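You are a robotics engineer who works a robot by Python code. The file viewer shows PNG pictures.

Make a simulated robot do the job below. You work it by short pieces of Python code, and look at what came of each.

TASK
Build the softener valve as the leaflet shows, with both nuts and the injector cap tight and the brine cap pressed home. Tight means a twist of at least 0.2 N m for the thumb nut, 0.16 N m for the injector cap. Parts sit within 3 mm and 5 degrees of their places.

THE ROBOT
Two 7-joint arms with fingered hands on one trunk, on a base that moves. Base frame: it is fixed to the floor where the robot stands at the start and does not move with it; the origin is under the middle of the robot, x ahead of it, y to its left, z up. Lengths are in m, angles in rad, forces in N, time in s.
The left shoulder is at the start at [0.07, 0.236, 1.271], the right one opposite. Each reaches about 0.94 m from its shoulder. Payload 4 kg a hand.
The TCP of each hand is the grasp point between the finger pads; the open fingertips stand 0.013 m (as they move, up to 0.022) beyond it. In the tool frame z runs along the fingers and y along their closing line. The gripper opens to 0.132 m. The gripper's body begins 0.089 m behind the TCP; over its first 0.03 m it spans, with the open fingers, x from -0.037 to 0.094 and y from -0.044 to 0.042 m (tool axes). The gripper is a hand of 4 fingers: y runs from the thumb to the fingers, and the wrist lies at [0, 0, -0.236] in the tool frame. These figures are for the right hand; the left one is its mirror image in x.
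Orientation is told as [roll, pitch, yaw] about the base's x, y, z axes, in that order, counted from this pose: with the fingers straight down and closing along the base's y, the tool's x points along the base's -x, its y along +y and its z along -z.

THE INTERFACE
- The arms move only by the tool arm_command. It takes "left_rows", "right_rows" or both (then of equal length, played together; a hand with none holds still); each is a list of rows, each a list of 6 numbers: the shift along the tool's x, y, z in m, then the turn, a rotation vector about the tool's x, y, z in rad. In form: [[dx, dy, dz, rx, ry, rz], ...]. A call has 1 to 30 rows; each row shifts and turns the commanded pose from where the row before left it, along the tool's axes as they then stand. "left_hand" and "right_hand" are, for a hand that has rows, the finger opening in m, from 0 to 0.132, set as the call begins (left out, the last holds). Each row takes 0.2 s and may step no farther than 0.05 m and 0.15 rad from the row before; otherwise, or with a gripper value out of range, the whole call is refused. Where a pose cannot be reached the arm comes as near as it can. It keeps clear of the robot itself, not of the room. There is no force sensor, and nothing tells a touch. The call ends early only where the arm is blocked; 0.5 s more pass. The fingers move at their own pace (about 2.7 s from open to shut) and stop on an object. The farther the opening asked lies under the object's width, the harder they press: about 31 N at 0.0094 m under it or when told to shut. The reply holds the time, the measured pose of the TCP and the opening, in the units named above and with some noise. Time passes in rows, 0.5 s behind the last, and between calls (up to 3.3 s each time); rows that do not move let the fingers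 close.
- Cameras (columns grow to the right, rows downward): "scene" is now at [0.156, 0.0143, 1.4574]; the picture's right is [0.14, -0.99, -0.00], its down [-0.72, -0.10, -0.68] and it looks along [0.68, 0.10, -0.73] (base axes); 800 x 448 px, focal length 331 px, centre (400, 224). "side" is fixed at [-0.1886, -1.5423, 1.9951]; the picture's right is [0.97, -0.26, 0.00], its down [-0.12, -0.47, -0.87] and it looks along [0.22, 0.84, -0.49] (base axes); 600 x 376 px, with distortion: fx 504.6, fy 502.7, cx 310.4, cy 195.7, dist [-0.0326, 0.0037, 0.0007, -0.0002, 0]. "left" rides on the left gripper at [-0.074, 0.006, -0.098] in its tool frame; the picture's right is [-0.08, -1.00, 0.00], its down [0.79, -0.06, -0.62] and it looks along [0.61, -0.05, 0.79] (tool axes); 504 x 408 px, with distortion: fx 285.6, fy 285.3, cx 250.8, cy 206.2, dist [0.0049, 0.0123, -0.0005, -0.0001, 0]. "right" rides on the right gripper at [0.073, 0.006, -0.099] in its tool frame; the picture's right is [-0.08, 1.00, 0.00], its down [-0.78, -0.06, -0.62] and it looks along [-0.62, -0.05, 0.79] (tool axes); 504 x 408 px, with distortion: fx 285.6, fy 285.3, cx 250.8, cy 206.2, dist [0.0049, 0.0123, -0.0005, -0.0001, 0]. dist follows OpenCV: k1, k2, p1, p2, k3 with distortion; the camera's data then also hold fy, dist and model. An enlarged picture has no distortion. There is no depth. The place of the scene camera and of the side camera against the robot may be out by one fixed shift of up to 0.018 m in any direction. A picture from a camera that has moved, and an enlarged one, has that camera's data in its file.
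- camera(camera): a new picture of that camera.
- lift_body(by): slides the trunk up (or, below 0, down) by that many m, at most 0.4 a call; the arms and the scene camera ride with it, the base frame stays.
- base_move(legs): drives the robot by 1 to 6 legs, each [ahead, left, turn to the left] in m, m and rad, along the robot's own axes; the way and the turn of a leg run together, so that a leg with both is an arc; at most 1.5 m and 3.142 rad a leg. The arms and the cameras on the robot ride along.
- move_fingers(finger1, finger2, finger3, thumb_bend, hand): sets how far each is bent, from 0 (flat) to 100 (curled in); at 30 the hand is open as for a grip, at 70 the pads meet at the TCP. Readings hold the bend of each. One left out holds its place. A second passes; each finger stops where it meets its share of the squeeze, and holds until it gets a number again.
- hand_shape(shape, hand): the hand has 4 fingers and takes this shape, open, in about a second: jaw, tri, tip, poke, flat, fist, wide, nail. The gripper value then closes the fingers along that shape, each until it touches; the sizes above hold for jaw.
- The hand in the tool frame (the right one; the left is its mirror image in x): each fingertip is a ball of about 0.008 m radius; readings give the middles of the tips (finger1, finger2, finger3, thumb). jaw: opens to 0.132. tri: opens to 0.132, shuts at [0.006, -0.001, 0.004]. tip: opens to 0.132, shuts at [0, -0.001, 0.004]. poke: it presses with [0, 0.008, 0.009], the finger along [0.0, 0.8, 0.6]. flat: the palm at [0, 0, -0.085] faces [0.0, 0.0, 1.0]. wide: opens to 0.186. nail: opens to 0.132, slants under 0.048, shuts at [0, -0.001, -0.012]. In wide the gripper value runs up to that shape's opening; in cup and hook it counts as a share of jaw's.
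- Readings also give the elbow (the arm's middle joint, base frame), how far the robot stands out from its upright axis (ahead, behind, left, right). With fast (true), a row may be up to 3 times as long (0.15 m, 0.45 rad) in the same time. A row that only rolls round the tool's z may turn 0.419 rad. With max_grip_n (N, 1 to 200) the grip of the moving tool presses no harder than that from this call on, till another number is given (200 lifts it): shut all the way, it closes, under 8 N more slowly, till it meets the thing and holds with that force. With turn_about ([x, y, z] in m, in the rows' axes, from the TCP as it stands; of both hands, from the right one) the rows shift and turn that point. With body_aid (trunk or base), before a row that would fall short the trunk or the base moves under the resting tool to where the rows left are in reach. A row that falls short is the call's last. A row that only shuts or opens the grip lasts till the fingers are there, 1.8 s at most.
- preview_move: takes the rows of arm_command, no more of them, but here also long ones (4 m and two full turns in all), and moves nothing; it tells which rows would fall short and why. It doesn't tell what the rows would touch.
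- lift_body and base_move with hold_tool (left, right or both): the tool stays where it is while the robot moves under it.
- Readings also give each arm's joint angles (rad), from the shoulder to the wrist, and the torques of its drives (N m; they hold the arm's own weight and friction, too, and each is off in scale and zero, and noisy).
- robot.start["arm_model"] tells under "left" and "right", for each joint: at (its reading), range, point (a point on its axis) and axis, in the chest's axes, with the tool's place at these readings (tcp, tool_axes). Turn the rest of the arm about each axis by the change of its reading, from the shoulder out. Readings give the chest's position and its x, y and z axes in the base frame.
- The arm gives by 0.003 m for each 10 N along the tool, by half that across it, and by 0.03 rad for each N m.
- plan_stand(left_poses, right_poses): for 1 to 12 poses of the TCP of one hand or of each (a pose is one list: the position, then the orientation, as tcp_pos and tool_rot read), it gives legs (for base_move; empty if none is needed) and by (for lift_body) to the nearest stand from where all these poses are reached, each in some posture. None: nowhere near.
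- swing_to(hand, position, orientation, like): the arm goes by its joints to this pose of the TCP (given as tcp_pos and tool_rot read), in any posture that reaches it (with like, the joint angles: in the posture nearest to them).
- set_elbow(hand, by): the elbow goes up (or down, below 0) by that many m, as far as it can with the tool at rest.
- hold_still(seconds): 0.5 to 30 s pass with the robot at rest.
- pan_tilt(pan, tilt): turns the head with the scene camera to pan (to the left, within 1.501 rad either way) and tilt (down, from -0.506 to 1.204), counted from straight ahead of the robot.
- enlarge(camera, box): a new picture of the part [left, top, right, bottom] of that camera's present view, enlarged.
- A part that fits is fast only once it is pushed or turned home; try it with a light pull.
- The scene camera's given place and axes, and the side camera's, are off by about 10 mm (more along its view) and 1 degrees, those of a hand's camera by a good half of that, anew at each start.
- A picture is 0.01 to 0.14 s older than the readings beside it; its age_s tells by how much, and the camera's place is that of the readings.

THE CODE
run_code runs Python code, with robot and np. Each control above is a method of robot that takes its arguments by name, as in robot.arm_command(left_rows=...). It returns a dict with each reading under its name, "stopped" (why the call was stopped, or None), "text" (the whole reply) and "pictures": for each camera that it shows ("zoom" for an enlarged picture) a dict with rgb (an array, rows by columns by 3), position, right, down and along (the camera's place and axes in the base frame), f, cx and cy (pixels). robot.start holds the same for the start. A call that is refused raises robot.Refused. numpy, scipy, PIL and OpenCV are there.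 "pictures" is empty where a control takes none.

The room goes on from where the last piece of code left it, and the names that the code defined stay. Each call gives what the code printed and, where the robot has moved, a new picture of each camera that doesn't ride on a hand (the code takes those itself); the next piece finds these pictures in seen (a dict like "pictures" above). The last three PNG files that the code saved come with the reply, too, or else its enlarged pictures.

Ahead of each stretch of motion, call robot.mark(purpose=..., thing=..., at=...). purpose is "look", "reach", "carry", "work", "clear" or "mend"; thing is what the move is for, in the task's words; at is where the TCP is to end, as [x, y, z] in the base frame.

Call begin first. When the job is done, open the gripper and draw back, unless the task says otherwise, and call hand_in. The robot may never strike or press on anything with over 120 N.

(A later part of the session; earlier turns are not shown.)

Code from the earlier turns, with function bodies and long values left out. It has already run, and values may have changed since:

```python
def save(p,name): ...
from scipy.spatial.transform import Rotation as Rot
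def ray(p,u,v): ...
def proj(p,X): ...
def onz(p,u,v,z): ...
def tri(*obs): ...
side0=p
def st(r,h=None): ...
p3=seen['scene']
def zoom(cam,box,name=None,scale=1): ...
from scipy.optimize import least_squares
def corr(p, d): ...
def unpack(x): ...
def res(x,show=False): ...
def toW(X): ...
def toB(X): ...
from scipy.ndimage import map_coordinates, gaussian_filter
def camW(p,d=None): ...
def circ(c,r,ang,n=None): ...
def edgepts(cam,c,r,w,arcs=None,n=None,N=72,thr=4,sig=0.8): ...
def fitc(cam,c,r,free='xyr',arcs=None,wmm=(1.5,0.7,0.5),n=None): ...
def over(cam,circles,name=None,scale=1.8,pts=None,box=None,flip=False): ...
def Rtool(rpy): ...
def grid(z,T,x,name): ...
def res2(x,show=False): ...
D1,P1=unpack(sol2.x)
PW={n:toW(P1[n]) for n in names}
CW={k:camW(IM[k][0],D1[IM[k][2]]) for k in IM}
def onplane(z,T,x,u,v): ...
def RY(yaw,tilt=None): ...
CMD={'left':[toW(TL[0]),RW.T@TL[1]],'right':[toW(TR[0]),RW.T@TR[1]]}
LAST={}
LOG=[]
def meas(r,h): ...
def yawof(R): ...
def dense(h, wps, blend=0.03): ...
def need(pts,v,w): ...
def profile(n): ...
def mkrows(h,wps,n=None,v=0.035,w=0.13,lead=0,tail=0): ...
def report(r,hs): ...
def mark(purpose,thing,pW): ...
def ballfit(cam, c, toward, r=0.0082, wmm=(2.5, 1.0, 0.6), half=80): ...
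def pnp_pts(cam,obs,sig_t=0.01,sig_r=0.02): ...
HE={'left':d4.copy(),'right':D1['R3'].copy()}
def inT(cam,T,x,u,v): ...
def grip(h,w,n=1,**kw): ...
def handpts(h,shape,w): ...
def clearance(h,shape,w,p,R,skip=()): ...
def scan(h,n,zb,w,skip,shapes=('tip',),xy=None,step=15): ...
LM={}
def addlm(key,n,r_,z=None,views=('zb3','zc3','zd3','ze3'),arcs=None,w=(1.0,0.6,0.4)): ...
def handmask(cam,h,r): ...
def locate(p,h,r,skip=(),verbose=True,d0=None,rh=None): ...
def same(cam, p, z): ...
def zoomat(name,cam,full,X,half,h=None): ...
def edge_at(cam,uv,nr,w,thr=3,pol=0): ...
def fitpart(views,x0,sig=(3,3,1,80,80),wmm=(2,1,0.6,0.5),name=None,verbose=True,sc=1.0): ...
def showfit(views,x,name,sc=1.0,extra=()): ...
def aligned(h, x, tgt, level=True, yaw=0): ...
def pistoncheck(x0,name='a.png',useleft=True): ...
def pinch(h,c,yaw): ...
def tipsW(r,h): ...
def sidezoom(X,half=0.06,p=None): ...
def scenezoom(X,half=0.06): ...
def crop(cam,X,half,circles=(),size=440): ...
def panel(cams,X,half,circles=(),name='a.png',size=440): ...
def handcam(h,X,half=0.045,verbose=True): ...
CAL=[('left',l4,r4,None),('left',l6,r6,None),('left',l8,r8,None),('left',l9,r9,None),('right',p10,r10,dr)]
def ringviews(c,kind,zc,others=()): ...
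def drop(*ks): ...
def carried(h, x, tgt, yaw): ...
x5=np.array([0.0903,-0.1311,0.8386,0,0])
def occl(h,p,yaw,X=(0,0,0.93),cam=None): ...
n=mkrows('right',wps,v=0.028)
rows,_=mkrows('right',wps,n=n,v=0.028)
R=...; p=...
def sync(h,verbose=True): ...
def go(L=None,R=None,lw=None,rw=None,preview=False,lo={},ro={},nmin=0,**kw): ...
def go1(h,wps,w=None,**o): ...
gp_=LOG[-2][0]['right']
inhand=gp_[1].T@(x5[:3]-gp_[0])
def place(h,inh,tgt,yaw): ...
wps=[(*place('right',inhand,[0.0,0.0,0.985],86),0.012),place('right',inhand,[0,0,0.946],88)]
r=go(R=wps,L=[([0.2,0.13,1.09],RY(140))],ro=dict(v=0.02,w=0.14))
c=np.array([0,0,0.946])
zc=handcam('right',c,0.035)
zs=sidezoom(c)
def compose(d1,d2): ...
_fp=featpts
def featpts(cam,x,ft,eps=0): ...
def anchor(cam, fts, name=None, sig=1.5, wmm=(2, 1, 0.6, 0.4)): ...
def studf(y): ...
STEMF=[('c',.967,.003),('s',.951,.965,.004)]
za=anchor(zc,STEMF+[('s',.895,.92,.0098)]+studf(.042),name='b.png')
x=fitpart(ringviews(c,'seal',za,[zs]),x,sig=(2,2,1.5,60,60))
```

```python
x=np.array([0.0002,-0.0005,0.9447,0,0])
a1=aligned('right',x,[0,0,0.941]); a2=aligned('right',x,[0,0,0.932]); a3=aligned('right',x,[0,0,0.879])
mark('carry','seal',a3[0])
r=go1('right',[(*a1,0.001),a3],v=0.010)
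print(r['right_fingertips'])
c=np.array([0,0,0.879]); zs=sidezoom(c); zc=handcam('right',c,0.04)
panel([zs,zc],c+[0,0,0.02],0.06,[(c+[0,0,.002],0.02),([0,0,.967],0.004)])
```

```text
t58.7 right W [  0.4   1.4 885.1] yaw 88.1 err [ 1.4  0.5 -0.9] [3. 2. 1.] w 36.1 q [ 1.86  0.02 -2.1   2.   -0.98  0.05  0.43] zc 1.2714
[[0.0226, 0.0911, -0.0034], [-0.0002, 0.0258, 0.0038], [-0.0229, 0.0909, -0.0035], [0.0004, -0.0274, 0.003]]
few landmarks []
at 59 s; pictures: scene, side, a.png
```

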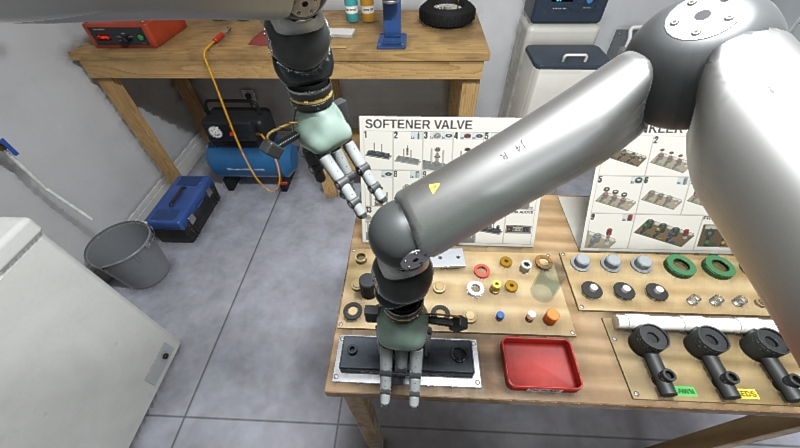

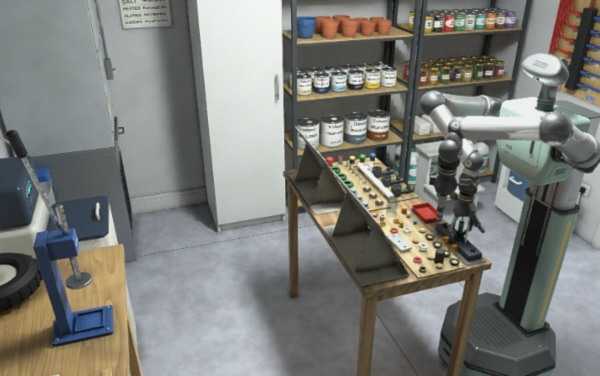

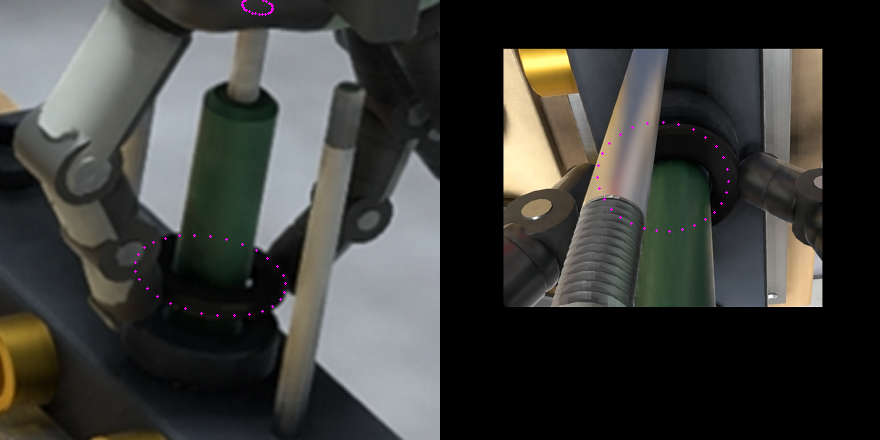

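```python
print(clearance('right','tip',0.048,np.r_[PW['g4'][:2],0.845],RY(150),['g4','peg_g4','white1']),clearance('right','tip',0.048,np.r_[PW['g4'][:2],0.845],RY(145),['g4','peg_g4','white1']))
mark('clear','seal',[0.03,-0.2,1.03])
r=grip('right',0.048,n=2)
pR=CMD['right'][0]
cw=np.r_[LM['white1_o'][0][:2],0.8485]
hw=pinch('left',cw+[0,0,0.028],142)
mark('reach','white spacer',hw[0])
r=go(R=[(pR+[0,0,0.115],RY(88),0.025),([0.03,-0.23,1.04],RY(120))],L=[(hw[0]+[0.01,0.03,0.09],RY(142)),hw],lw=0.046,lo=dict(lead=7),ro=dict(v=0.03))
zc=handcam('left',cw,0.05); tp=tipsW(r,'left')
zs=sidezoom([0,0,0.9]); zS=scenezoom([0,0,0.9])
panel([zs,zS],[0,0,0.9],0.075,[([0,0,.873],0.02),([0,0,.967],0.004)],'a.png')
panel([zc,sidezoom(cw),scenezoom(cw)],cw+[0,0,0.012],0.048,[(t,0.008,'b') for t in tp]+[LM['white1_o']],'b.png')
```

```text
(np.float64(0.005552765557753192), 'g3') (np.float64(0.004472116718899239), 'body')
t60.4 right W [  0.4   1.4 885.3] yaw 88.0 err [ 1.4  0.5 -0.7] [3. 2. 0.] w 47.6 q [ 1.86  0.02 -2.1   2.   -0.98  0.05  0.43] zc 1.2714
  tips [[22.6, 99.0, -8.2], [-0.6, 32.3, 4.6], [-22.6, 99.6, -9.4], [-0.2, -32.9, 3.6]] [4.0, 55.0, 4.0, 56.0]
t65.2 left W [156.1 -12.5 882.7] yaw 141.9 err [0.2 0.4 2.1] [-3.  1. -1.] w 45.5 q [ 1.75  0.07 -2.09  1.49 -1.08  0.22  0.72] zc 1.2711
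t65.2 right W [  30.  -230.4 1038.8] yaw 119.9 err [-0.  -0.4 -1.2] [-3.  7. -1.] w 47.6 q [ 2.34  0.77 -2.19  2.35 -1.18  0.35 -0.57] zc 1.2711
locate left d [-1.4  0.8  1.6 -4.2  4.9  2.1] n 9 res 0.39 []
at 65 s; pictures: scene, side, a.png, b.png
```

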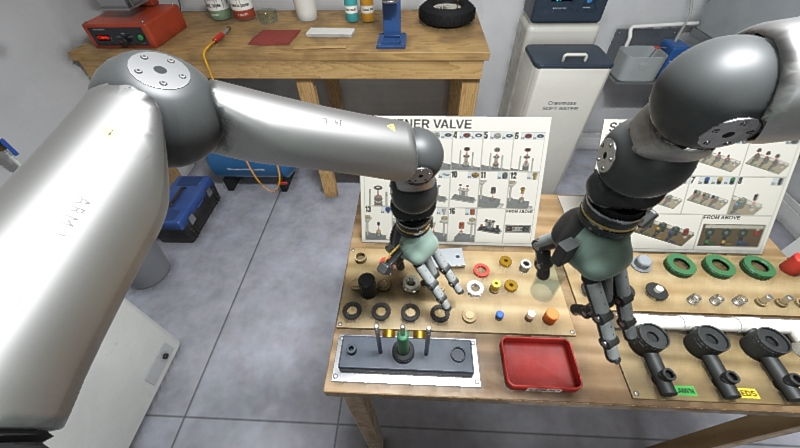

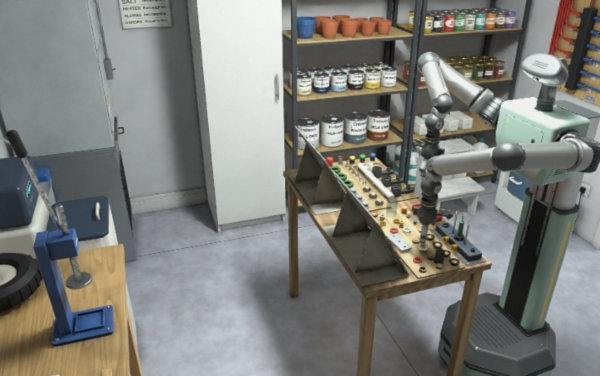

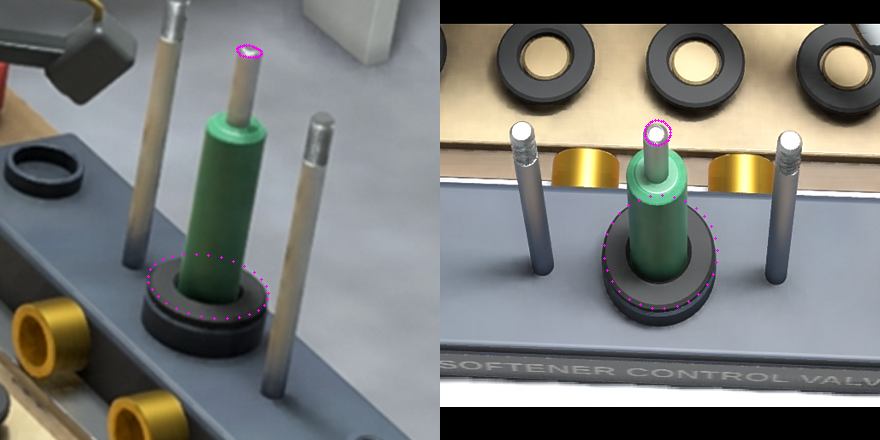

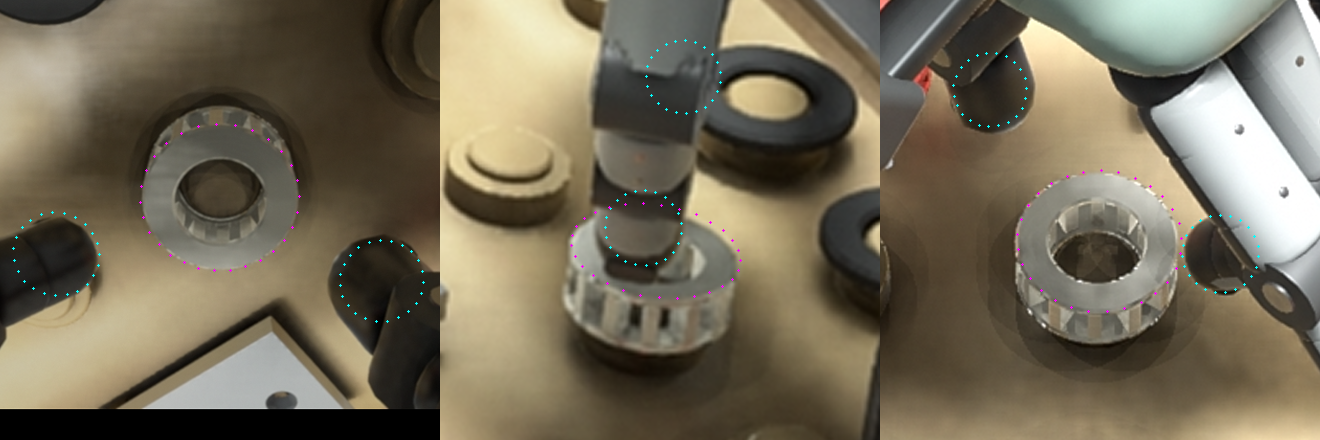

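```python
def mount(h):
    A=[];Q=[]
    for hh,p_,r_,d_ in CAL:
        if hh!=h: continue
        if 'cam' not in r_:
            c_,d=locate(p_,h,r_,verbose=False); r_['cam']=None if not d.any() else (c_['position'],np.array([c_['right'],c_['down'],c_['along']]).T)
        if r_['cam'] is None: continue
        T=meas(r_,h); A.append(T[1].T@(r_['cam'][0]-T[0])); Q.append(T[1].T@r_['cam'][1])
    A=np.array(A); Rm=Rot.from_matrix(Q).mean(); print(h,'mount',(np.median(A,0)*1000).round(1),'sd',(A.std(0)*1000).round(1),'rot sd',((Rot.from_matrix(Q)*Rm.inv()).as_rotvec().std(0)*1000).round(1),len(A))
    return np.median(A,0),Rm.as_matrix()
MT={h:mount(h) for h in ('left','right')}
def tcpvis(h,cam):
    Rc=np.array([cam['right'],cam['down'],cam['along']]).T; R=Rc@MT[h][1].T
    return cam['position']-R@MT[h][0],R
TIPC=np.array([0,-0.001,0.0043])
def descend(h,c,cam,w,v=0.012):
    Tm=meas(LAST,h); Tv=tcpvis(h,cam); a=Tm[0]+Tm[1]@TIPC; b=Tv[0]+Tv[1]@TIPC
    print('tips read',(a*1000).round(1),'seen',(b*1000).round(1),'aim',(np.array(c)*1000).round(1))
    d=np.array(c)-(0.4*a+0.6*b); p,R=CMD[h]
    return go1(h,[(p+[d[0],d[1],d[2]*0.4],R,0.004),(p+d,R)],w,v=v)
def pinchcheck(h,c,rad,name='b.png',half=0.04):
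    zc=handcam(h,c,half); Tv=tcpvis(h,zc); Tm=meas(LAST,h)
    print('pinch off (tool axes) seen',(Tv[1].T@(Tv[0]+Tv[1]@TIPC-c)*1000).round(1),'read',(Tm[1].T@(Tm[0]+Tm[1]@TIPC-c)*1000).round(1)); return zc
mark('reach','white spacer',cw+[0,0,0.004])
r=descend('left',cw,zc,0.043)
zc=pinchcheck('left',cw,0.018)
```

```text
left mount [-62.    3.7 -96.1] sd [0.2 1.2 0.4] rot sd [2.5 2.2 1.5] 5
few landmarks []
right mount [  74.4   11.5 -104.1] sd [1.3 0.9 0.5] rot sd [3.7 0.9 1. ] 5
tips read [156.7 -11.7 878.4] seen [156.3 -12.9 878.1] aim [155.4 -11.2 848.5]
t66.5 left W [155.2 -10.6 851.6] yaw 141.9 err [0.4 1.  0.7] [-2.  3. -1.] w 43.3 q [ 1.71  0.05 -2.13  1.46 -1.03  0.2   0.71] zc 1.2686
locate left d [-0.8  1.  -0.8 -0.9  2.3 -0.6] n 5 res 0.24 []
pinch off (tool axes) seen [ 0.4  0.1 -0.7] read [-0.5 -1.3  1.2]
at 67 s; pictures: scene, side, 186_zoom.png
```

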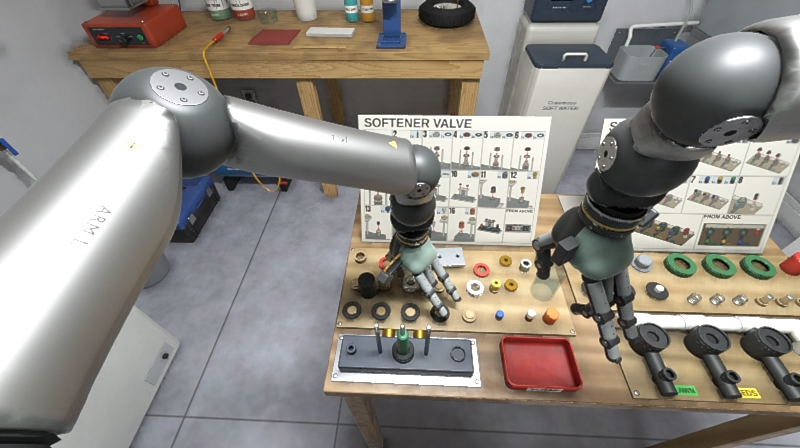

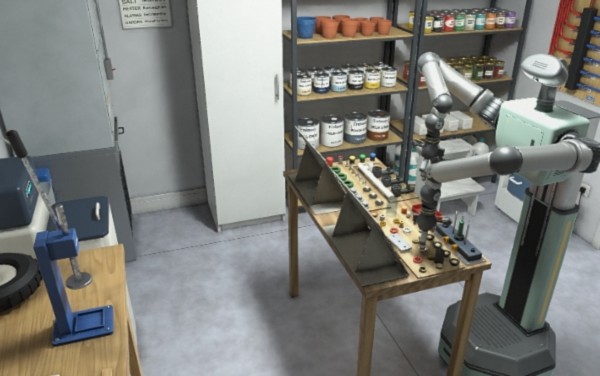

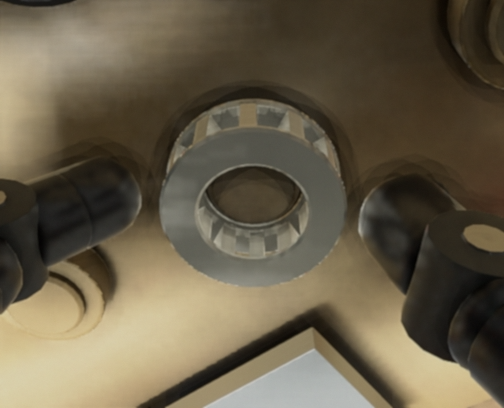

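```python
INH={}
def take(h,origin,w,n=3,**kw):
    r=grip(h,w,n=n,**kw); p,R=CMD[h]; INH[h]=R.T@(np.array(origin)-p); return r
def part_at(h): return CMD[h][0]+CMD[h][1]@INH[h]
def tostack(h,thing,yaw,zover=0.982,zend=0.9455,tgt=(0,0),via=None,lift=0.03,v=0.03):
    o=part_at(h); y0=yawof(CMD[h][1]); y0+=360*round((YAW0[h]-y0)/360) if False else 0
    dy=(yaw-y0+180)%360-180
    mid=np.r_[o[:2]+0.12*(np.array(tgt)-o[:2]),zover] if via is None else via
    wps=[(*place(h,INH[h],o+[0,0,lift],y0),0.012),(*place(h,INH[h],mid,y0+dy*0.45),0.04),(*place(h,INH[h],[*tgt,zover],yaw),0.010),place(h,INH[h],[*tgt,zend],yaw)]
    mark('carry',thing,wps[-1][0]); r=go1(h,wps,v=v); print('  tips',(np.array(r[h+'_fingertips'])[[1,3]]*1000).round(1).tolist()); return r
def stackfit(h,kind,name='a.png',scene=False):
    c=part_at(h); zc=handcam(h,c+[0,0,0.005],0.035); zs=sidezoom(c)
    za=anchor(zc,STEMF,sig=0.8)
    x=fitpart(ringviews(c,kind,za,[zs]),[*c,0,0],sig=(2,2,1.5,60,60),name=name)
    return x
take('left',np.r_[cw[:2],0.8384],0.031); drop('white1')
r=tostack('left','white spacer',100)
x=stackfit('left','white')
```

```text
t68.0 left W [155.3 -10.4 851.6] yaw 141.9 err [0.5 1.2 0.7] [-3.  1. -1.] w 31.8 q [ 1.71  0.05 -2.13  1.46 -1.03  0.2   0.71] zc 1.2686
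  tips [[-23.5, 90.9, -2.8], [0.9, 22.8, 4.9], [22.7, 91.3, -3.5], [0.4, -24.2, 2.7]] [13.0, 61.0, 13.0, 60.0]
t71.1 left W [ -1.1   0.1 958.2] yaw 100.0 err [-0.4  0.   0.2] [ 1. -1.  0.] w 31.6 q [ 1.99  0.19 -2.    2.15 -1.07  0.16  0.47] zc 1.2709
  tips [[0.2, 24.4, 5.1], [0.0, -24.3, 2.9]]
locate left d [ 0.3 -0.1  0.4 -1.1  0.6  2.7] n 11 res 1.03 ['iring', 'ocap_o']
anchor shift [-0.12  0.12  0.06]
fit [  0.15   0.02 944.06  -4.57  82.22] sd [0.12 0.12 0.12 7.82 6.95] res [(0.06, 0.17, 24), (-0.04, 0.19, 37), (0.06, 0.15, 17), (-0.07, 0.34, 33), (0.34, 0.52, 41), (0.01, 0.28, 15)]
at 71 s; pictures: scene, side, a.png
```

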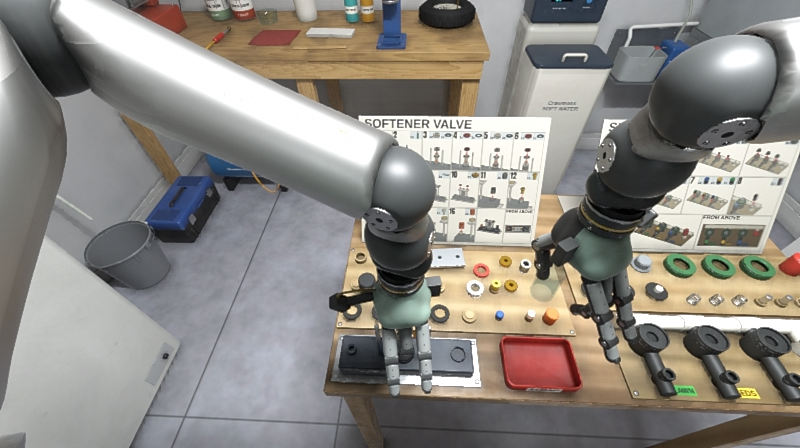

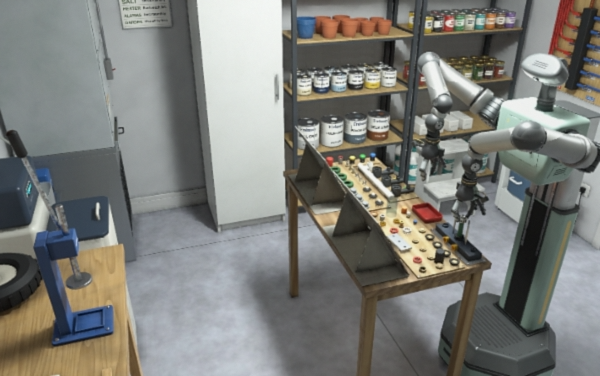

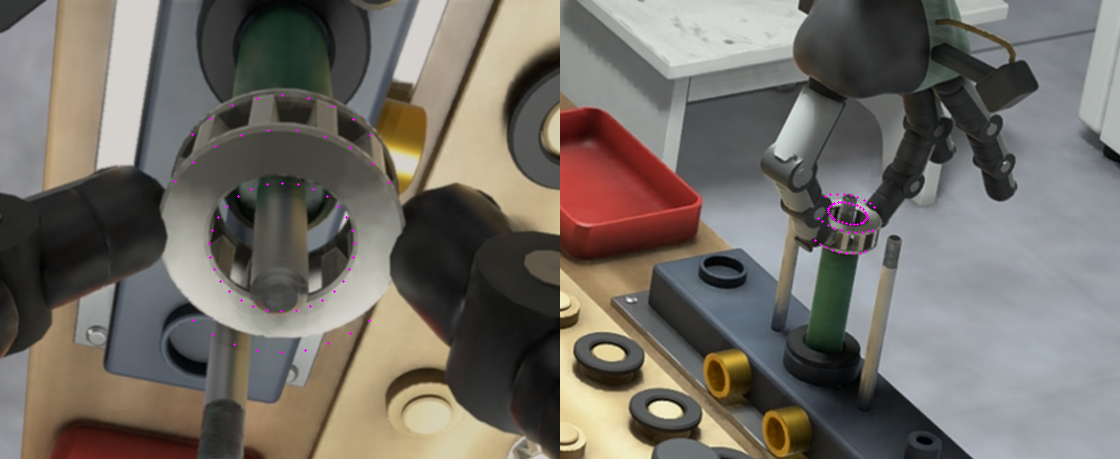

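```python
def score(views,x):
    tot=0;n=0
    for cam,fts in views:
        if '_g' not in cam:
            sm=gaussian_filter(cam['rgb'].astype(float),(1.3,1.3,0)); cam['_g']=np.gradient(sm,axis=(1,0))
        gx,gy=cam['_g']
        for ft in fts:
            uv=proj(cam,featpts(cam,x,ft)); t=proj(cam,featpts(cam,x,ft,1e-2))-uv; t/=np.linalg.norm(t,axis=1)[:,None]
            u=np.clip(uv[:,0].astype(int),0,gx.shape[1]-1); v=np.clip(uv[:,1].astype(int),0,gx.shape[0]-1)
            g=np.linalg.norm(gx[v,u]*t[:,1:2]-gy[v,u]*t[:,0:1],axis=1); tot+=np.sqrt(np.minimum(g,20)).sum(); n+=len(g)
    return tot/n
from scipy.optimize import differential_evolution
def gfit(views,x0,rng=(2.5,2.5,2.5,200,200),sig=(2,2,1.5,100,100),name=None,pivot=0,sc=1.0):
    x0=np.array(x0,float); rng=np.array(rng)/1000
    def mk(d):
        x=x0+d*rng; x[:2]-=(x[3:5]-x0[3:5])*pivot; return x
    s=differential_evolution(lambda d:-score(views,mk(d)),[(-1,1)]*5,popsize=10,maxiter=30,seed=0,polish=False,tol=1e-4)
    x=mk(s.x); print('global',(x*1000).round(1),round(-s.fun,2))
    return fitpart(views,x,sig=sig,wmm=(0.7,0.5,0.4),name=name,sc=sc)
HH=dict(seal=.004,white=.014,red=.0088)
def stackfit(h,kind,name='a.png',scene=False):
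    c=part_at(h); zc=handcam(h,c+[0,0,0.005],0.035); zs=sidezoom(c)
    za=anchor(zc,STEMF,sig=0.8)
    return gfit(ringviews(c,kind,za,[zs]),[*c,0,0],pivot=HH[kind]*0.7,name=name)
x=stackfit('left','white')
```

```text
locate left d [ 0.2 -0.3  0.5 -1.5  1.   3.4] n 11 res 1.04 ['ocap_o']
anchor shift [-0.16  0.25 -0.09]
global [  0.7   1.5 943.  -68.4  18.7] 3.58
fit [  0.5    1.88 942.68 -59.62  -1.7 ] sd [0.1  0.11 0.08 6.84 4.9 ] res [(0.01, 0.13, 37), (0.03, 0.07, 55), (-0.38, 0.38, 4), (-0.09, 0.25, 32), (0.06, 0.17, 59), (-0.22, 0.24, 15)]
at 71 s; pictures: a.png
```

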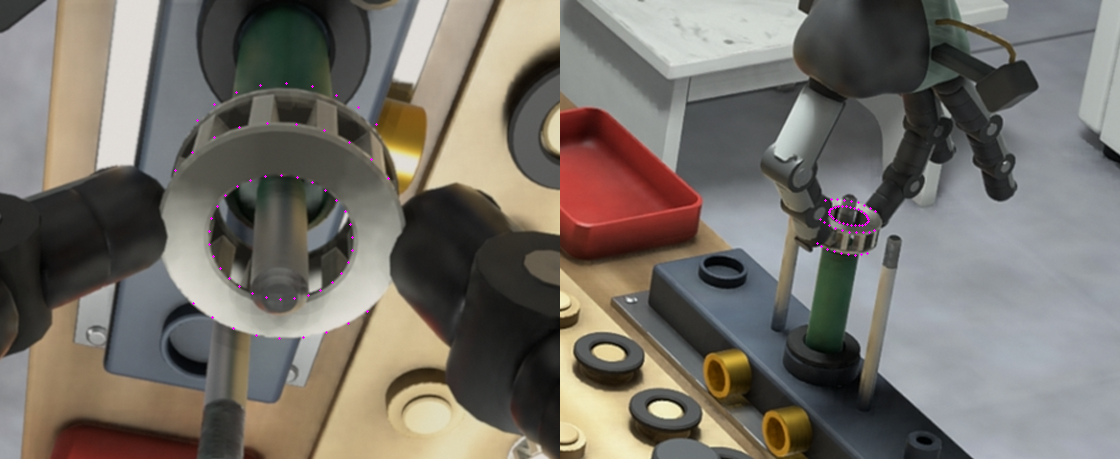

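```python
def zof(k,c,r_,z0,arcs=[(-55,55)],w=(1.5,0.7,0.5)):
    v,e,E=fitc(CW[k],np.r_[c[:2],z0],r_,free='z',arcs=arcs,wmm=w); return round(v[2]*1000,2),e and round(e,2)
for n,r_,ks,zb in (('white2',.018,('zs1','zs2','zc3','zp2'),.8299),('red2',.018,('zs2','zc3','zp2'),.8299),('red1',.018,('zs1','zb3','zp2'),.8299),('white1',.018,('zs1','zb3','zp2'),.839)):
    c=LM[n+'_o'][0] if n+'_o' in LM else np.r_[cw[:2],.8524]
    print(n,'top',[zof(k,c,.0104,c[2],None,(0.8,.5)) for k in ks],'bot',[zof(k,c,r_,zb) for k in ks])
print('ocap bot',[zof(k,LM['ocap_o'][0],.0124,.8299) for k in ('zs2','zc3')],'e3 bot',[zof(k,LM['e3'][0],.0143,.8299) for k in ('zs1','zs2','zb3')],'e3 sh',[zof(k,LM['e3'][0],.0143,.838,[(130,230)]) for k in ('zs1','zs2','zb3')])
panel([CW['zs2'],CW['zc3'],CW['zs1']],np.r_[LM['white2_o'][0][:2],.836],0.025,[(np.r_[LM['white2_o'][0][:2],z_],.018) for z_ in (.8434,.8294)],'a.png')
```

```text
white2 top [(np.float64(842.18), 0.34), (np.float64(842.07), 0.19), (np.float64(843.46), 0.12), (np.float64(842.35), 0.39)] bot [(np.float64(830.13), 0.05), (np.float64(829.98), 0.11), (np.float64(831.68), 0.04), (np.float64(826.52), 0.21)]
red2 top [(np.float64(837.48), 0.23), (np.float64(838.17), 0.06), (np.float64(837.34), 0.31)] bot [(np.float64(829.22), 0.14), (np.float64(830.46), 0.05), (np.float64(829.86), 0.34)]
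red1 top [(np.float64(837.4), 0.07), (np.float64(837.99), 0.06), (np.float64(837.25), 0.15)] bot [(np.float64(829.2), 0.1), (np.float64(830.2), 0.05), (np.float64(829.38), 0.15)]
white1 top [(np.float64(851.02), 0.17), (np.float64(852.29), 0.05), (np.float64(851.0), 0.17)] bot [(np.float64(837.69), 0.08), (np.float64(839.99), 0.04), (np.float64(837.92), 0.12)]
ocap bot [(np.float64(828.89), 0.07), (np.float64(829.22), 0.03)] e3 bot [(np.float64(828.91), 0.07), (np.float64(828.82), 0.06), (np.float64(831.22), 0.05)] e3 sh [(np.float64(837.14), 0.19), (np.float64(837.12), 0.11), (np.float64(838.46), 0.03)]
at 71 s; pictures: a.png
```

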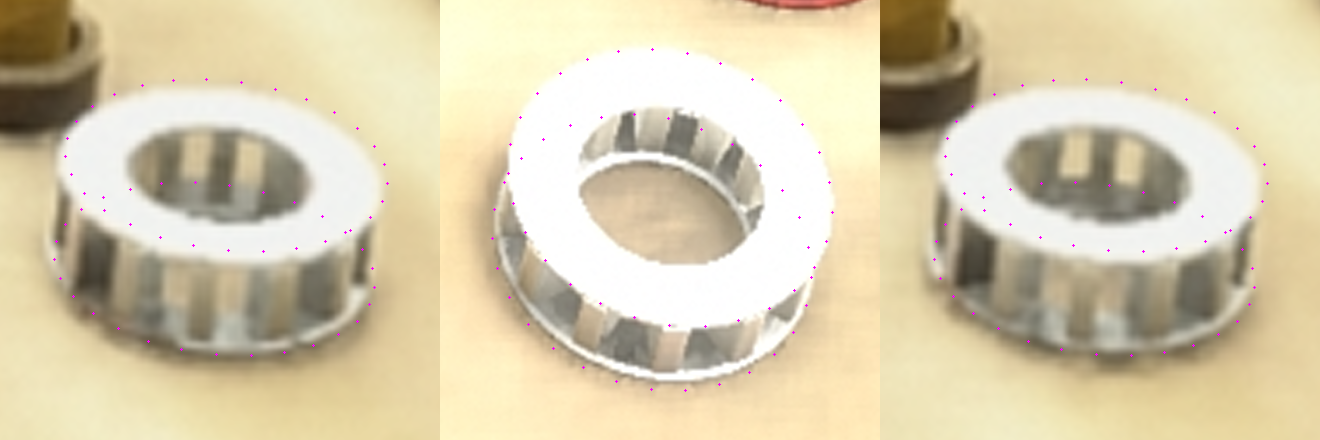

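```python
LMA={k:[v[0].copy(),v[1]] for k,v in LM.items() if k not in('stem',) and not k.endswith('p')}
LMA['white1_o']=[np.r_[cw[:2],.851],.018]; LMA['white1_i']=[np.r_[cw[:2],.851],.0104]
for k in ('white2_o','white2_i'): LMA[k][0][2]=.8422
LMA['boss_t']=[PW['boss'].copy(),.0085]; LMA['b2']=[PW['b2'].copy(),.0044]
for g_ in ('g1','g2','g3','g4','g5'): LMA[g_+'s']=[np.r_[PW[g_+'s'][:2],.8412],.0199]
for k in ('boss_o','iring','ocap_o'): LMA.pop(k)
grp={k:k.split('_')[0] for k in LMA}
VW=dict(zb3='S3',zc3='S3',zd3='S3',ze3='S3',zs1='side',zs2='side',zp2='S2',zr1='R3',zr2='R3')
DV={v:np.zeros(6) for v in set(VW.values())}; PT={}
for k in LMA: PT.setdefault(grp[k],LMA[k][0].copy())
PT0={k:v.copy() for k,v in PT.items()}; gn=list(PT); vn=list(DV)
for it in range(3):
    obs=[]
    for im,vw in VW.items():
        cam=corr(CW[im],DV[vw]); H_,W_=cam['rgb'].shape[:2]
        for k,(c0,rr) in LMA.items():
            c=PT[grp[k]]; uv=proj(cam,circ(c,rr*1.15,np.linspace(0,6.28,12)))
            if uv.min()<3 or uv[:,0].max()>W_-3 or uv[:,1].max()>H_-3: continue
            if k[0]=='g' and vw=='side': continue
            v,e,E=fitc(cam,c,rr,wmm=(1.2,0.7,0.5) if it==0 else (0.6,0.5)); pxmm=cam['f']/((c-cam['position'])@cam['along'])/1000
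            if e is None or len(E)<55 or e*pxmm>0.3 or abs(v[3]-rr)>0.0006: continue
            obs.append((im,grp[k],proj(cam,v[:3])[0],(0.2+e*pxmm)*(2 if k[0] in 'sbg' and k[:4] not in('stud','scre','boss') else 1)))
    def rb(x):
        D={v:x[6*i:6*i+6] for i,v in enumerate(vn)}; P=dict(zip(gn,x[24:].reshape(-1,3))); C={im:corr(CW[im],D[vw]) for im,vw in VW.items()}
        o=[(proj(C[im],P[g])[0]-uv)/s for im,g,uv,s in obs]
        o+=[np.r_[D[v][:3]/0.002,D[v][3:]/0.002] for v in vn]+[(P[g]-PT0[g])/0.002 for g in gn]
        for G in (['sA','sB','sC'],['b1','b2','b3','b4'],['g1s','g2s','g3s','g4s','g5s'],['e1','e2','e3'],['studL','studR'],['h1','h2','h3'],['red1','red2'],['nut1','nut2']):
            zz=np.array([P[g][2] for g in G]); o.append((zz-zz.mean())/0.0001)
        return np.concatenate(o)
    s=least_squares(rb,np.r_[np.concatenate([DV[v] for v in vn]),np.concatenate([PT[g] for g in gn])],loss='soft_l1',x_scale=1e-3,max_nfev=25)
    DV={v:s.x[6*i:6*i+6] for i,v in enumerate(vn)}; PT=dict(zip(gn,s.x[24:].reshape(-1,3).copy()))
    print(len(obs),np.median(np.abs(s.fun[:2*len(obs)])).round(2))
print({v:(d*1000).round(1).tolist() for v,d in DV.items()})
for g in gn: print(g,(PT[g]*1000).round(1),'|',''.join(sorted(set(VW[im][-1] if VW[im]!='R3' else 'R' for im,gg,_,_ in obs if gg==g))),end='; ')
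```

```text
117 0.18
122 0.17
120 0.17
{'S3': [0.4, -0.5, -0.1, -0.8, -0.8, -0.6], 'side': [-0.9, -0.1, -0.1, 0.1, 0.4, 0.3], 'R3': [0.3, -0.7, 0.4, -0.1, -0.8, -1.3], 'S2': [-0.0, -0.5, 0.2, -0.7, 0.0, 0.4]}
collar [  0.2   0.  868.2] | 3R; studL [ -0.1  41.8 966.4] | 23R; studR [ -0.2 -42.  966.4] | 23Re; red1 [214.4  47.2 837.6] | 23e; red2 [ 202.3 -169.8  837.6] | 23Re; white2 [ 152.3 -149.3  842.4] | 23Re; h1 [225.5 -33.7 845. ] | 23e; h2 [229.1 -75.4 845. ] | 23Re; h3 [ 232.6 -117.1  845. ] | 23Re; nut1 [ 161.5 -227.7  843.1] | 3R; nut2 [ 226.2 -227.1  843.1] | 3R; yellow [ 155.5 -192.1  856.1] | 23Re; screen [ 210.3 -266.6  854.6] | 23Re; e2 [155.7  49.2 840.2] | 23R; e3 [155.3 -71.4 840.2] | 3R; sA [ 64.8 132.3 830.8] | 3R; sB [255.8 132.6 830.8] | 3e; sC [ 255.  -333.1  830.8] | 23R; b1 [-35.7 124.7 827.8] | 3; b3 [  36.1 -134.6  827.8] | 23Re; b4 [ -35.9 -134.5  827.8] | 23; e1 [155.6 109.5 840.2] | 3e; white1 [155.9 -11.1 851.4] | 23Re; boss [  0.7  95.1 870.3] | 3; b2 [ 36.3 124.4 827.8] | 3e; g1s [ 90.2 109.7 841.6] | 23R; g2s [ 90.2  49.4 841.6] | 23R; g3s [ 90.1 -11.  841.6] | 23R; g4s [ 90.  -71.4 841.6] | 23R; g5s [  89.8 -131.7  841.6] | 23R;
at 71 s; pictures: none, as the robot has not moved
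```

```python
for im,vw in VW.items(): CW[im]=corr(CW[im],DV[vw])
D1['side']=compose(D1['side'],DV['side']); D1['S3']=compose(D1['S3'],DV['S3']); SIDE=camW(side0,D1['side']); SC0=camW(p3,D1['S3'])
for k in list(LM):
    g=k.split('_')[0]
    if g in PT and k!='boss_o': LM[k]=(PT[g].copy(),LM[k][1])
for i in range(1,6):
    v,e,E=fitc(CW['zc3' if i==5 else 'ze3'],np.r_[PT['g%ds'%i][:2],.8402],.0087,wmm=(.8,.5)); LM['g%dp'%i]=(v[:3],v[3])
LM.pop('iring'); LM.pop('ocap_o'); LM.pop('boss_o'); LM.pop('collar_o'); LM.pop('collar_i')
HH.update(white=.012,red=.008,seal=.0046)
def ringviews(c,kind,zc,others=()):
    hh=HH[kind]
    if kind=='seal': f=[('c',hh-.001,.0197,[(130,230)]),('c',.001,.0197,[(-50,50)]),('c',hh-.0008,.0104,[(-60,60)]),('c',.0008,.0104,[(120,240)])]
    else: f=[('c',hh,.018,[(125,235),(-55,55)]),('c',hh,.0104),('c',0,.018,[(-50,50)])]
    return [(k,f) for k in (zc,)+tuple(others)]
x=stackfit('left','white')
```

```text
locate left d [ 0.4 -0.3  0.1 -2.  -0.3  1.5] n 9 res 0.85 []
anchor shift [-0.18  0.48  0.35]
global [ -0.    1.8 944.7 -35.2  10.4] 3.65
fit [  0.19   1.87 944.65 -44.13   1.14] sd [0.08 0.09 0.08 6.64 4.96] res [(-0.0, 0.07, 38), (0.04, 0.09, 56), (0.05, 0.07, 17), (-0.16, 0.3, 31), (-0.0, 0.09, 59), (0.37, 0.44, 12)]
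at 71 s; pictures: a.png
```

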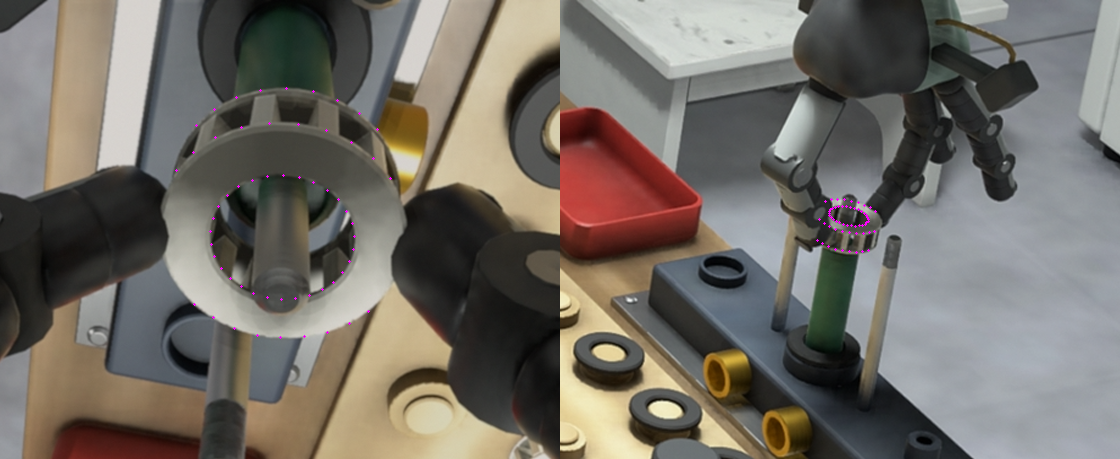

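```python
def slide(h,x,zend,thing,z1=0.942,tgt=(0,0),v=0.011,level=True):
    a1=aligned(h,x,[*tgt,min(z1,x[2]-0.001)],level); a3=aligned(h,x,[*tgt,zend],level)
    mark('carry',thing,a3[0]); r=go1(h,[(*a1,0.0005),a3],v=v)
    INH[h]=a3[1].T@(np.array([*tgt,zend])-a3[0]); print('  tips',(np.array(r[h+'_fingertips'])[[1,3]]*1000).round(1).tolist()); return r
r=slide('left',x,0.8755,'white spacer')
c=part_at('left'); panel([sidezoom(c)],c+[0,0,0.03],0.06,[(c,0.018),(c+[0,0,.012],0.018),([0,0,.939],0.0075)])
```

```text
t73.5 left W [ -0.4  -1.7 889.1] yaw 99.8 err [-0.1  0.2  0.3] [-1. -1. -3.] w 30.6 q [ 1.84  0.15 -2.09  2.05 -1.02  0.07  0.4 ] zc 1.2708
  tips [[0.2, 24.4, 5.1], [-1.2, -25.0, 4.2]]
at 74 s; pictures: scene, side, a.png
```

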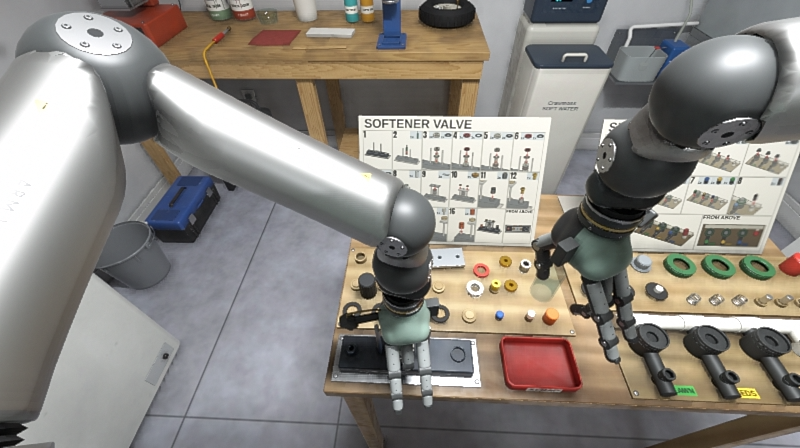

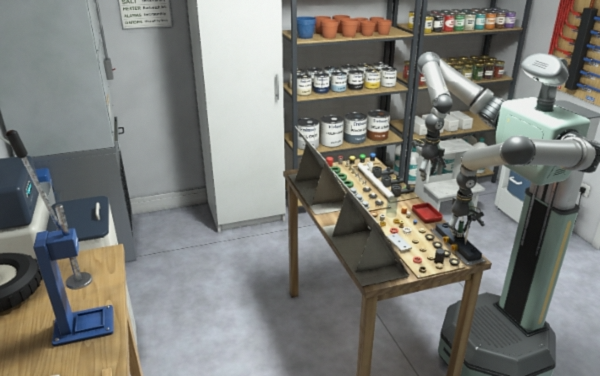

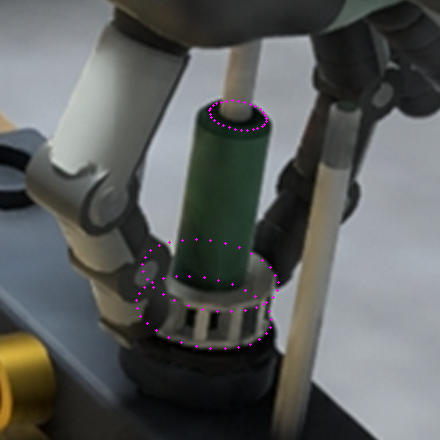

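```python
WAIT={'left':([0.2,0.13,1.09],130),'right':([0.03,-0.23,1.04],120)}
def swap(h_out,thing_out,w_open,h_in,thing_in,c,yaw,w_in,wait=None,hov=0.028,zup=1.0,lead=7,app=(0,0,0.09)):
    wp=wait or WAIT[h_out]; mark('clear',thing_out,wp[0]); grip(h_out,w_open,n=2)
    p,R=CMD[h_out]; out=[(np.r_[p[:2],max(zup,p[2]+0.02)],R,0.025),(wp[0],RY(wp[1]))]
    hv=pinch(h_in,np.array(c)+[0,0,hov],yaw); inn=[(hv[0]+np.array(app),RY(yaw)),hv]
    mark('reach',thing_in,hv[0])
    if h_in=='right': return go(L=out,R=inn,rw=w_in,ro=dict(lead=lead),lo=dict(v=0.03))
    return go(R=out,L=inn,lw=w_in,lo=dict(lead=lead),ro=dict(v=0.03))
def stackview(zs_,name='c.png'):
    panel([sidezoom([0,0,0.9]),scenezoom([0,0,0.9])],[0,0,0.905],0.068,[([0,0,z_],r_) for z_,r_ in zs_]+[([0,0,.967],0.003)],name)
c4=np.r_[PT['g4s'][:2],0.8402]
r=swap('left','white spacer',0.044,'right','seal',c4,150,0.050,app=(0,-0.02,0.09))
zc=handcam('right',c4,0.05)
stackview([(.885,.018)])
mark('reach','seal',c4+[0,0,0.004])
r=descend('right',c4,zc,0.047)
zc=pinchcheck('right',c4,0.02); panel([zc,sidezoom(c4)],c4,0.04,[(t,0.008,'b') for t in tipsW(r,'right')]+[(c4,.02)],'b.png')
```

```text
t75.2 left W [ -0.4  -1.7 889.4] yaw 99.8 err [-0.1  0.2  0.6] [-1. -1. -3.] w 44.5 q [ 1.84  0.15 -2.09  2.05 -1.02  0.07  0.4 ] zc 1.2708
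  tips [[-23.8, 101.1, -11.0], [0.4, 29.6, 5.1], [22.6, 102.6, -12.0], [-0.1, -32.1, 3.8]] [2.0, 57.0, 1.0, 57.0]
t79.9 left W [ 199.8  130.9 1092.1] yaw 130.0 err [-0.2  0.9  2.1] [-2. -1. -1.] w 44.4 q [ 2.17  0.35 -2.12  1.53 -1.28  0.57  0.19] zc 1.2712
t79.9 right W [ 91.1 -72.3 870.5] yaw 150.1 err [ 1.1 -0.3 -1.2] [-4. -0.  2.] w 50.1 q [ 1.86  0.21 -2.23  1.87 -0.92  0.1  -0.97] zc 1.2712
few landmarks []
tips read [ 91.6 -71.5 866.2] seen [ 89.6 -72.9 866. ] aim [ 90.  -71.4 840.2]
t81.9 right W [ 90.8 -71.2 845.6] yaw 150.1 err [ 1.3 -0.1 -0.2] [-4. -0.  2.] w 47.4 q [ 1.81  0.19 -2.26  1.83 -0.9   0.07 -0.99] zc 1.2712
few landmarks []
pinch off (tool axes) seen [-0.2  0.7 -0.8] read [ 0.7 -1.6 -1.1]
at 82 s; pictures: scene, side, c.png, b.png
```

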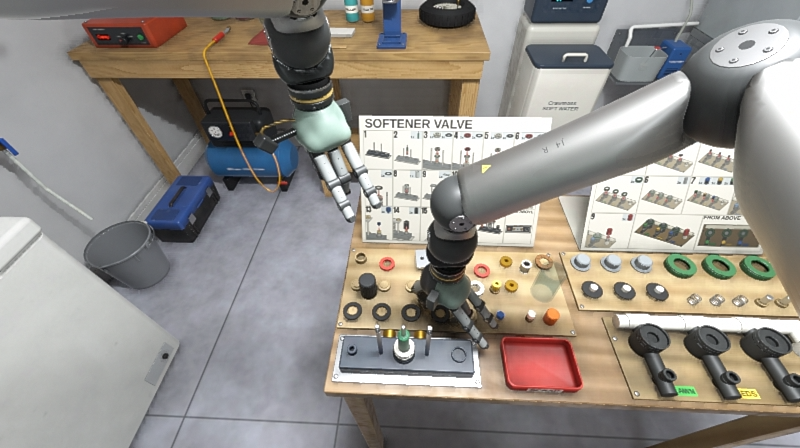

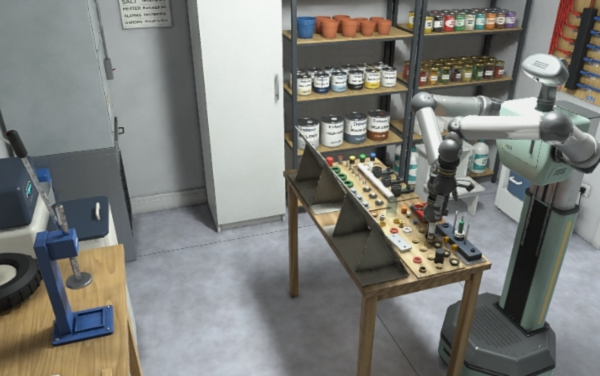

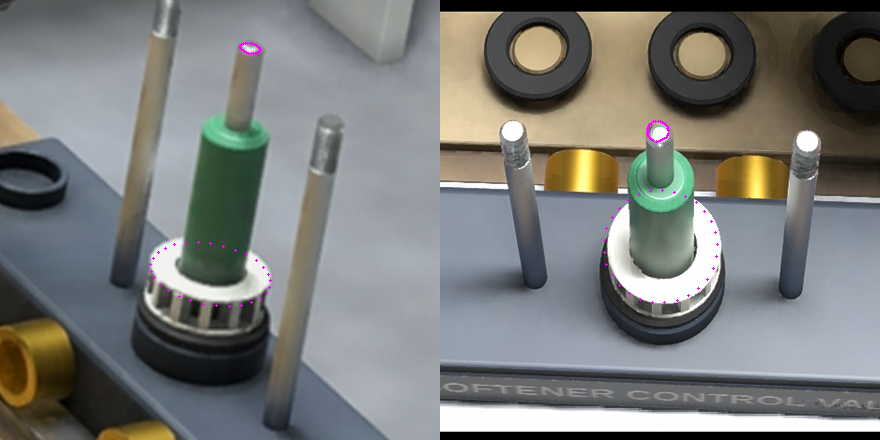

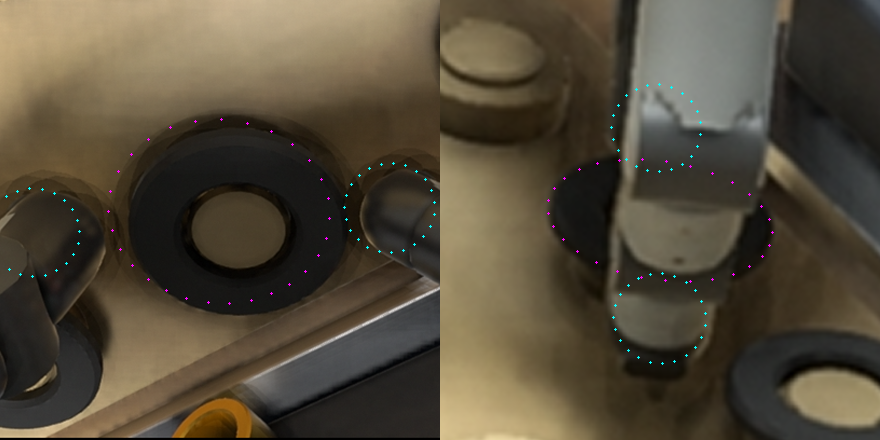

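```python
DW={'left':np.zeros(3),'right':np.zeros(3)}
def camfrom(p,h,r):
    T=meas(r,h); q={k:v for k,v in p.items() if k[0]!='_'}; q['position']=T[0]+DW[h]+T[1]@MT[h][0]; q['right'],q['down'],q['along']=(T[1]@MT[h][1]).T; return q
def locate(p,h,r,skip=(),verbose=True,LM_=None):
    cam=camfrom(p,h,r); base=cam; m=handmask(cam,h,r); H,Wd=m.shape; d=np.zeros(6); L=LM_ or LM
    for it,w in enumerate(((3.0,1.5,1.0,0.8),(1.0,0.7))):
        obs=[];used=[]
        for k,(c,rr) in L.items():
            dep=(c-cam['position'])@cam['along']
            if dep<0.04 or any(k.startswith(s) for s in skip): continue
            uv=proj(cam,circ(c,rr*1.1,np.linspace(0,6.28,12)))
            if uv.min()<4 or uv[:,0].max()>Wd-4 or uv[:,1].max()>H-4: continue
            if m[uv[:,1].astype(int),uv[:,0].astype(int)].mean()>0.1 or cam['f']*rr/dep<3.5: continue
            v,e,E=fitc(cam,c,rr,wmm=w); pxmm=cam['f']/dep/1000
            if e is None or len(E)<50 or e*pxmm>0.35 or abs(v[3]-rr)*1000*pxmm>1.2: continue
            obs.append((c,proj(cam,v[:3])[0],np.hypot(0.2,0.15*pxmm))); used.append(k)
        if len(obs)<1:
            if verbose: print('no landmarks')
            cam['n']=0; return cam,d
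        d,e=pnp_pts(base,obs,0.001,0.003); sm=cam.get('_sm'); cam=corr(base,d); cam['_sm']=sm
    cam['n']=len(used)
    if verbose: print('locate',h,'d',(d*1000).round(1),'n',len(used),'res',np.abs(e).mean().round(2),[k for k,x in zip(used,np.abs(e).reshape(-1,2).max(1)) if x>3] )
    return cam,d
LMall=dict(LM); LMall['white1_o']=(PT['white1'],.018); LMall['white1_i']=(PT['white1'],.0104)
def recal(h,verbose=True):
    A=[];Q=[];Rs=[]
    for hh,p_,r_,d_ in CAL:
        if hh!=h: continue
        if 'cam2' not in r_:
            c_,d=locate(p_,h,r_,verbose=False); r_['cam2']=None if c_['n']<4 else (c_['position'],np.array([c_['right'],c_['down'],c_['along']]).T)
        if r_['cam2'] is None: continue
        T=meas(r_,h); A.append(r_['cam2'][0]-T[0]); Rs.append(T[1]); Q.append(T[1].T@r_['cam2'][1])
    f=lambda x:np.r_[np.concatenate([(a-x[3:]-R@x[:3])/0.001 for a,R in zip(A,Rs)]),x[3:]/0.001]
    s=least_squares(f,np.r_[MT[h][0],DW[h]],x_scale=1e-3,loss='soft_l1'); Rm=Rot.from_matrix(Q).mean()
    MT[h]=(s.x[:3],Rm.as_matrix()); DW[h]=s.x[3:]
    if verbose: print(h,'mount',(s.x*1000).round(1),'sd',s.fun[:-3].reshape(-1,3).std(0).round(1),'rot',((Rot.from_matrix(Q)*Rm.inv()).as_rotvec().std(0)*1000).round(1),len(A))
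recal('left'); recal('right')
for hh,p_,r_,d_ in CAL:
    T=meas(r_,hh); c=camW(p_); print(hh,round(yawof(T[1])),(T[1].T@(c['position']-T[0])*1000).round(1),end='; ')
print()
zc=pinchcheck('right',c4,0.02); panel([zc],c4,0.04,[(t,0.008,'b') for t in tipsW(r,'right')]+[(c4,.02)],'b.png')
```

```text
left mount [-63.1   4.3 -96.2   0.9  -0.4   0. ] sd [0.7 0.6 0.5] rot [1.2 2.2 1.8] 8
right mount [  74.9   10.9 -103.8    1.5   -0.2   -0. ] sd [0.6 0.6 0.5] rot [1.6 0.8 0.3] 6
left 90 [-72.8   4.8 -97.3]; left 90 [-73.9   7.4 -97.6]; left 90 [-75.6   7.1 -96.8]; left 90 [-73.3   4.8 -96.7]; right -45 [ 73.3   3.6 -97.8]; right -45 [ 71.3   4.4 -97.5]; right -45 [ 71.3   4.2 -97.5]; right -72 [ 73.2   6.  -98.2]; right 88 [ 73.8   5.8 -98.4]; right 88 [ 73.8   8.7 -98.2]; left 142 [-74.5   7.1 -97.4]; left 142 [-72.6   7.4 -97.6]; left 100 [-74.7   6.  -97.4]; left 100 [-74.7   6.  -97.4]; left 100 [-74.7   6.  -97.4]; right 150 [ 72.2   7.3 -98.2]; right 150 [ 72.2   7.3 -98.2]; 
locate right d [ 0.1 -0.3  0.1  0.9 -0.4  2.8] n 2 res 0.56 []
pinch off (tool axes) seen [ 2.4 -2.  -0.7] read [ 0.7 -1.6 -1.1]
at 82 s; pictures: b.png
```

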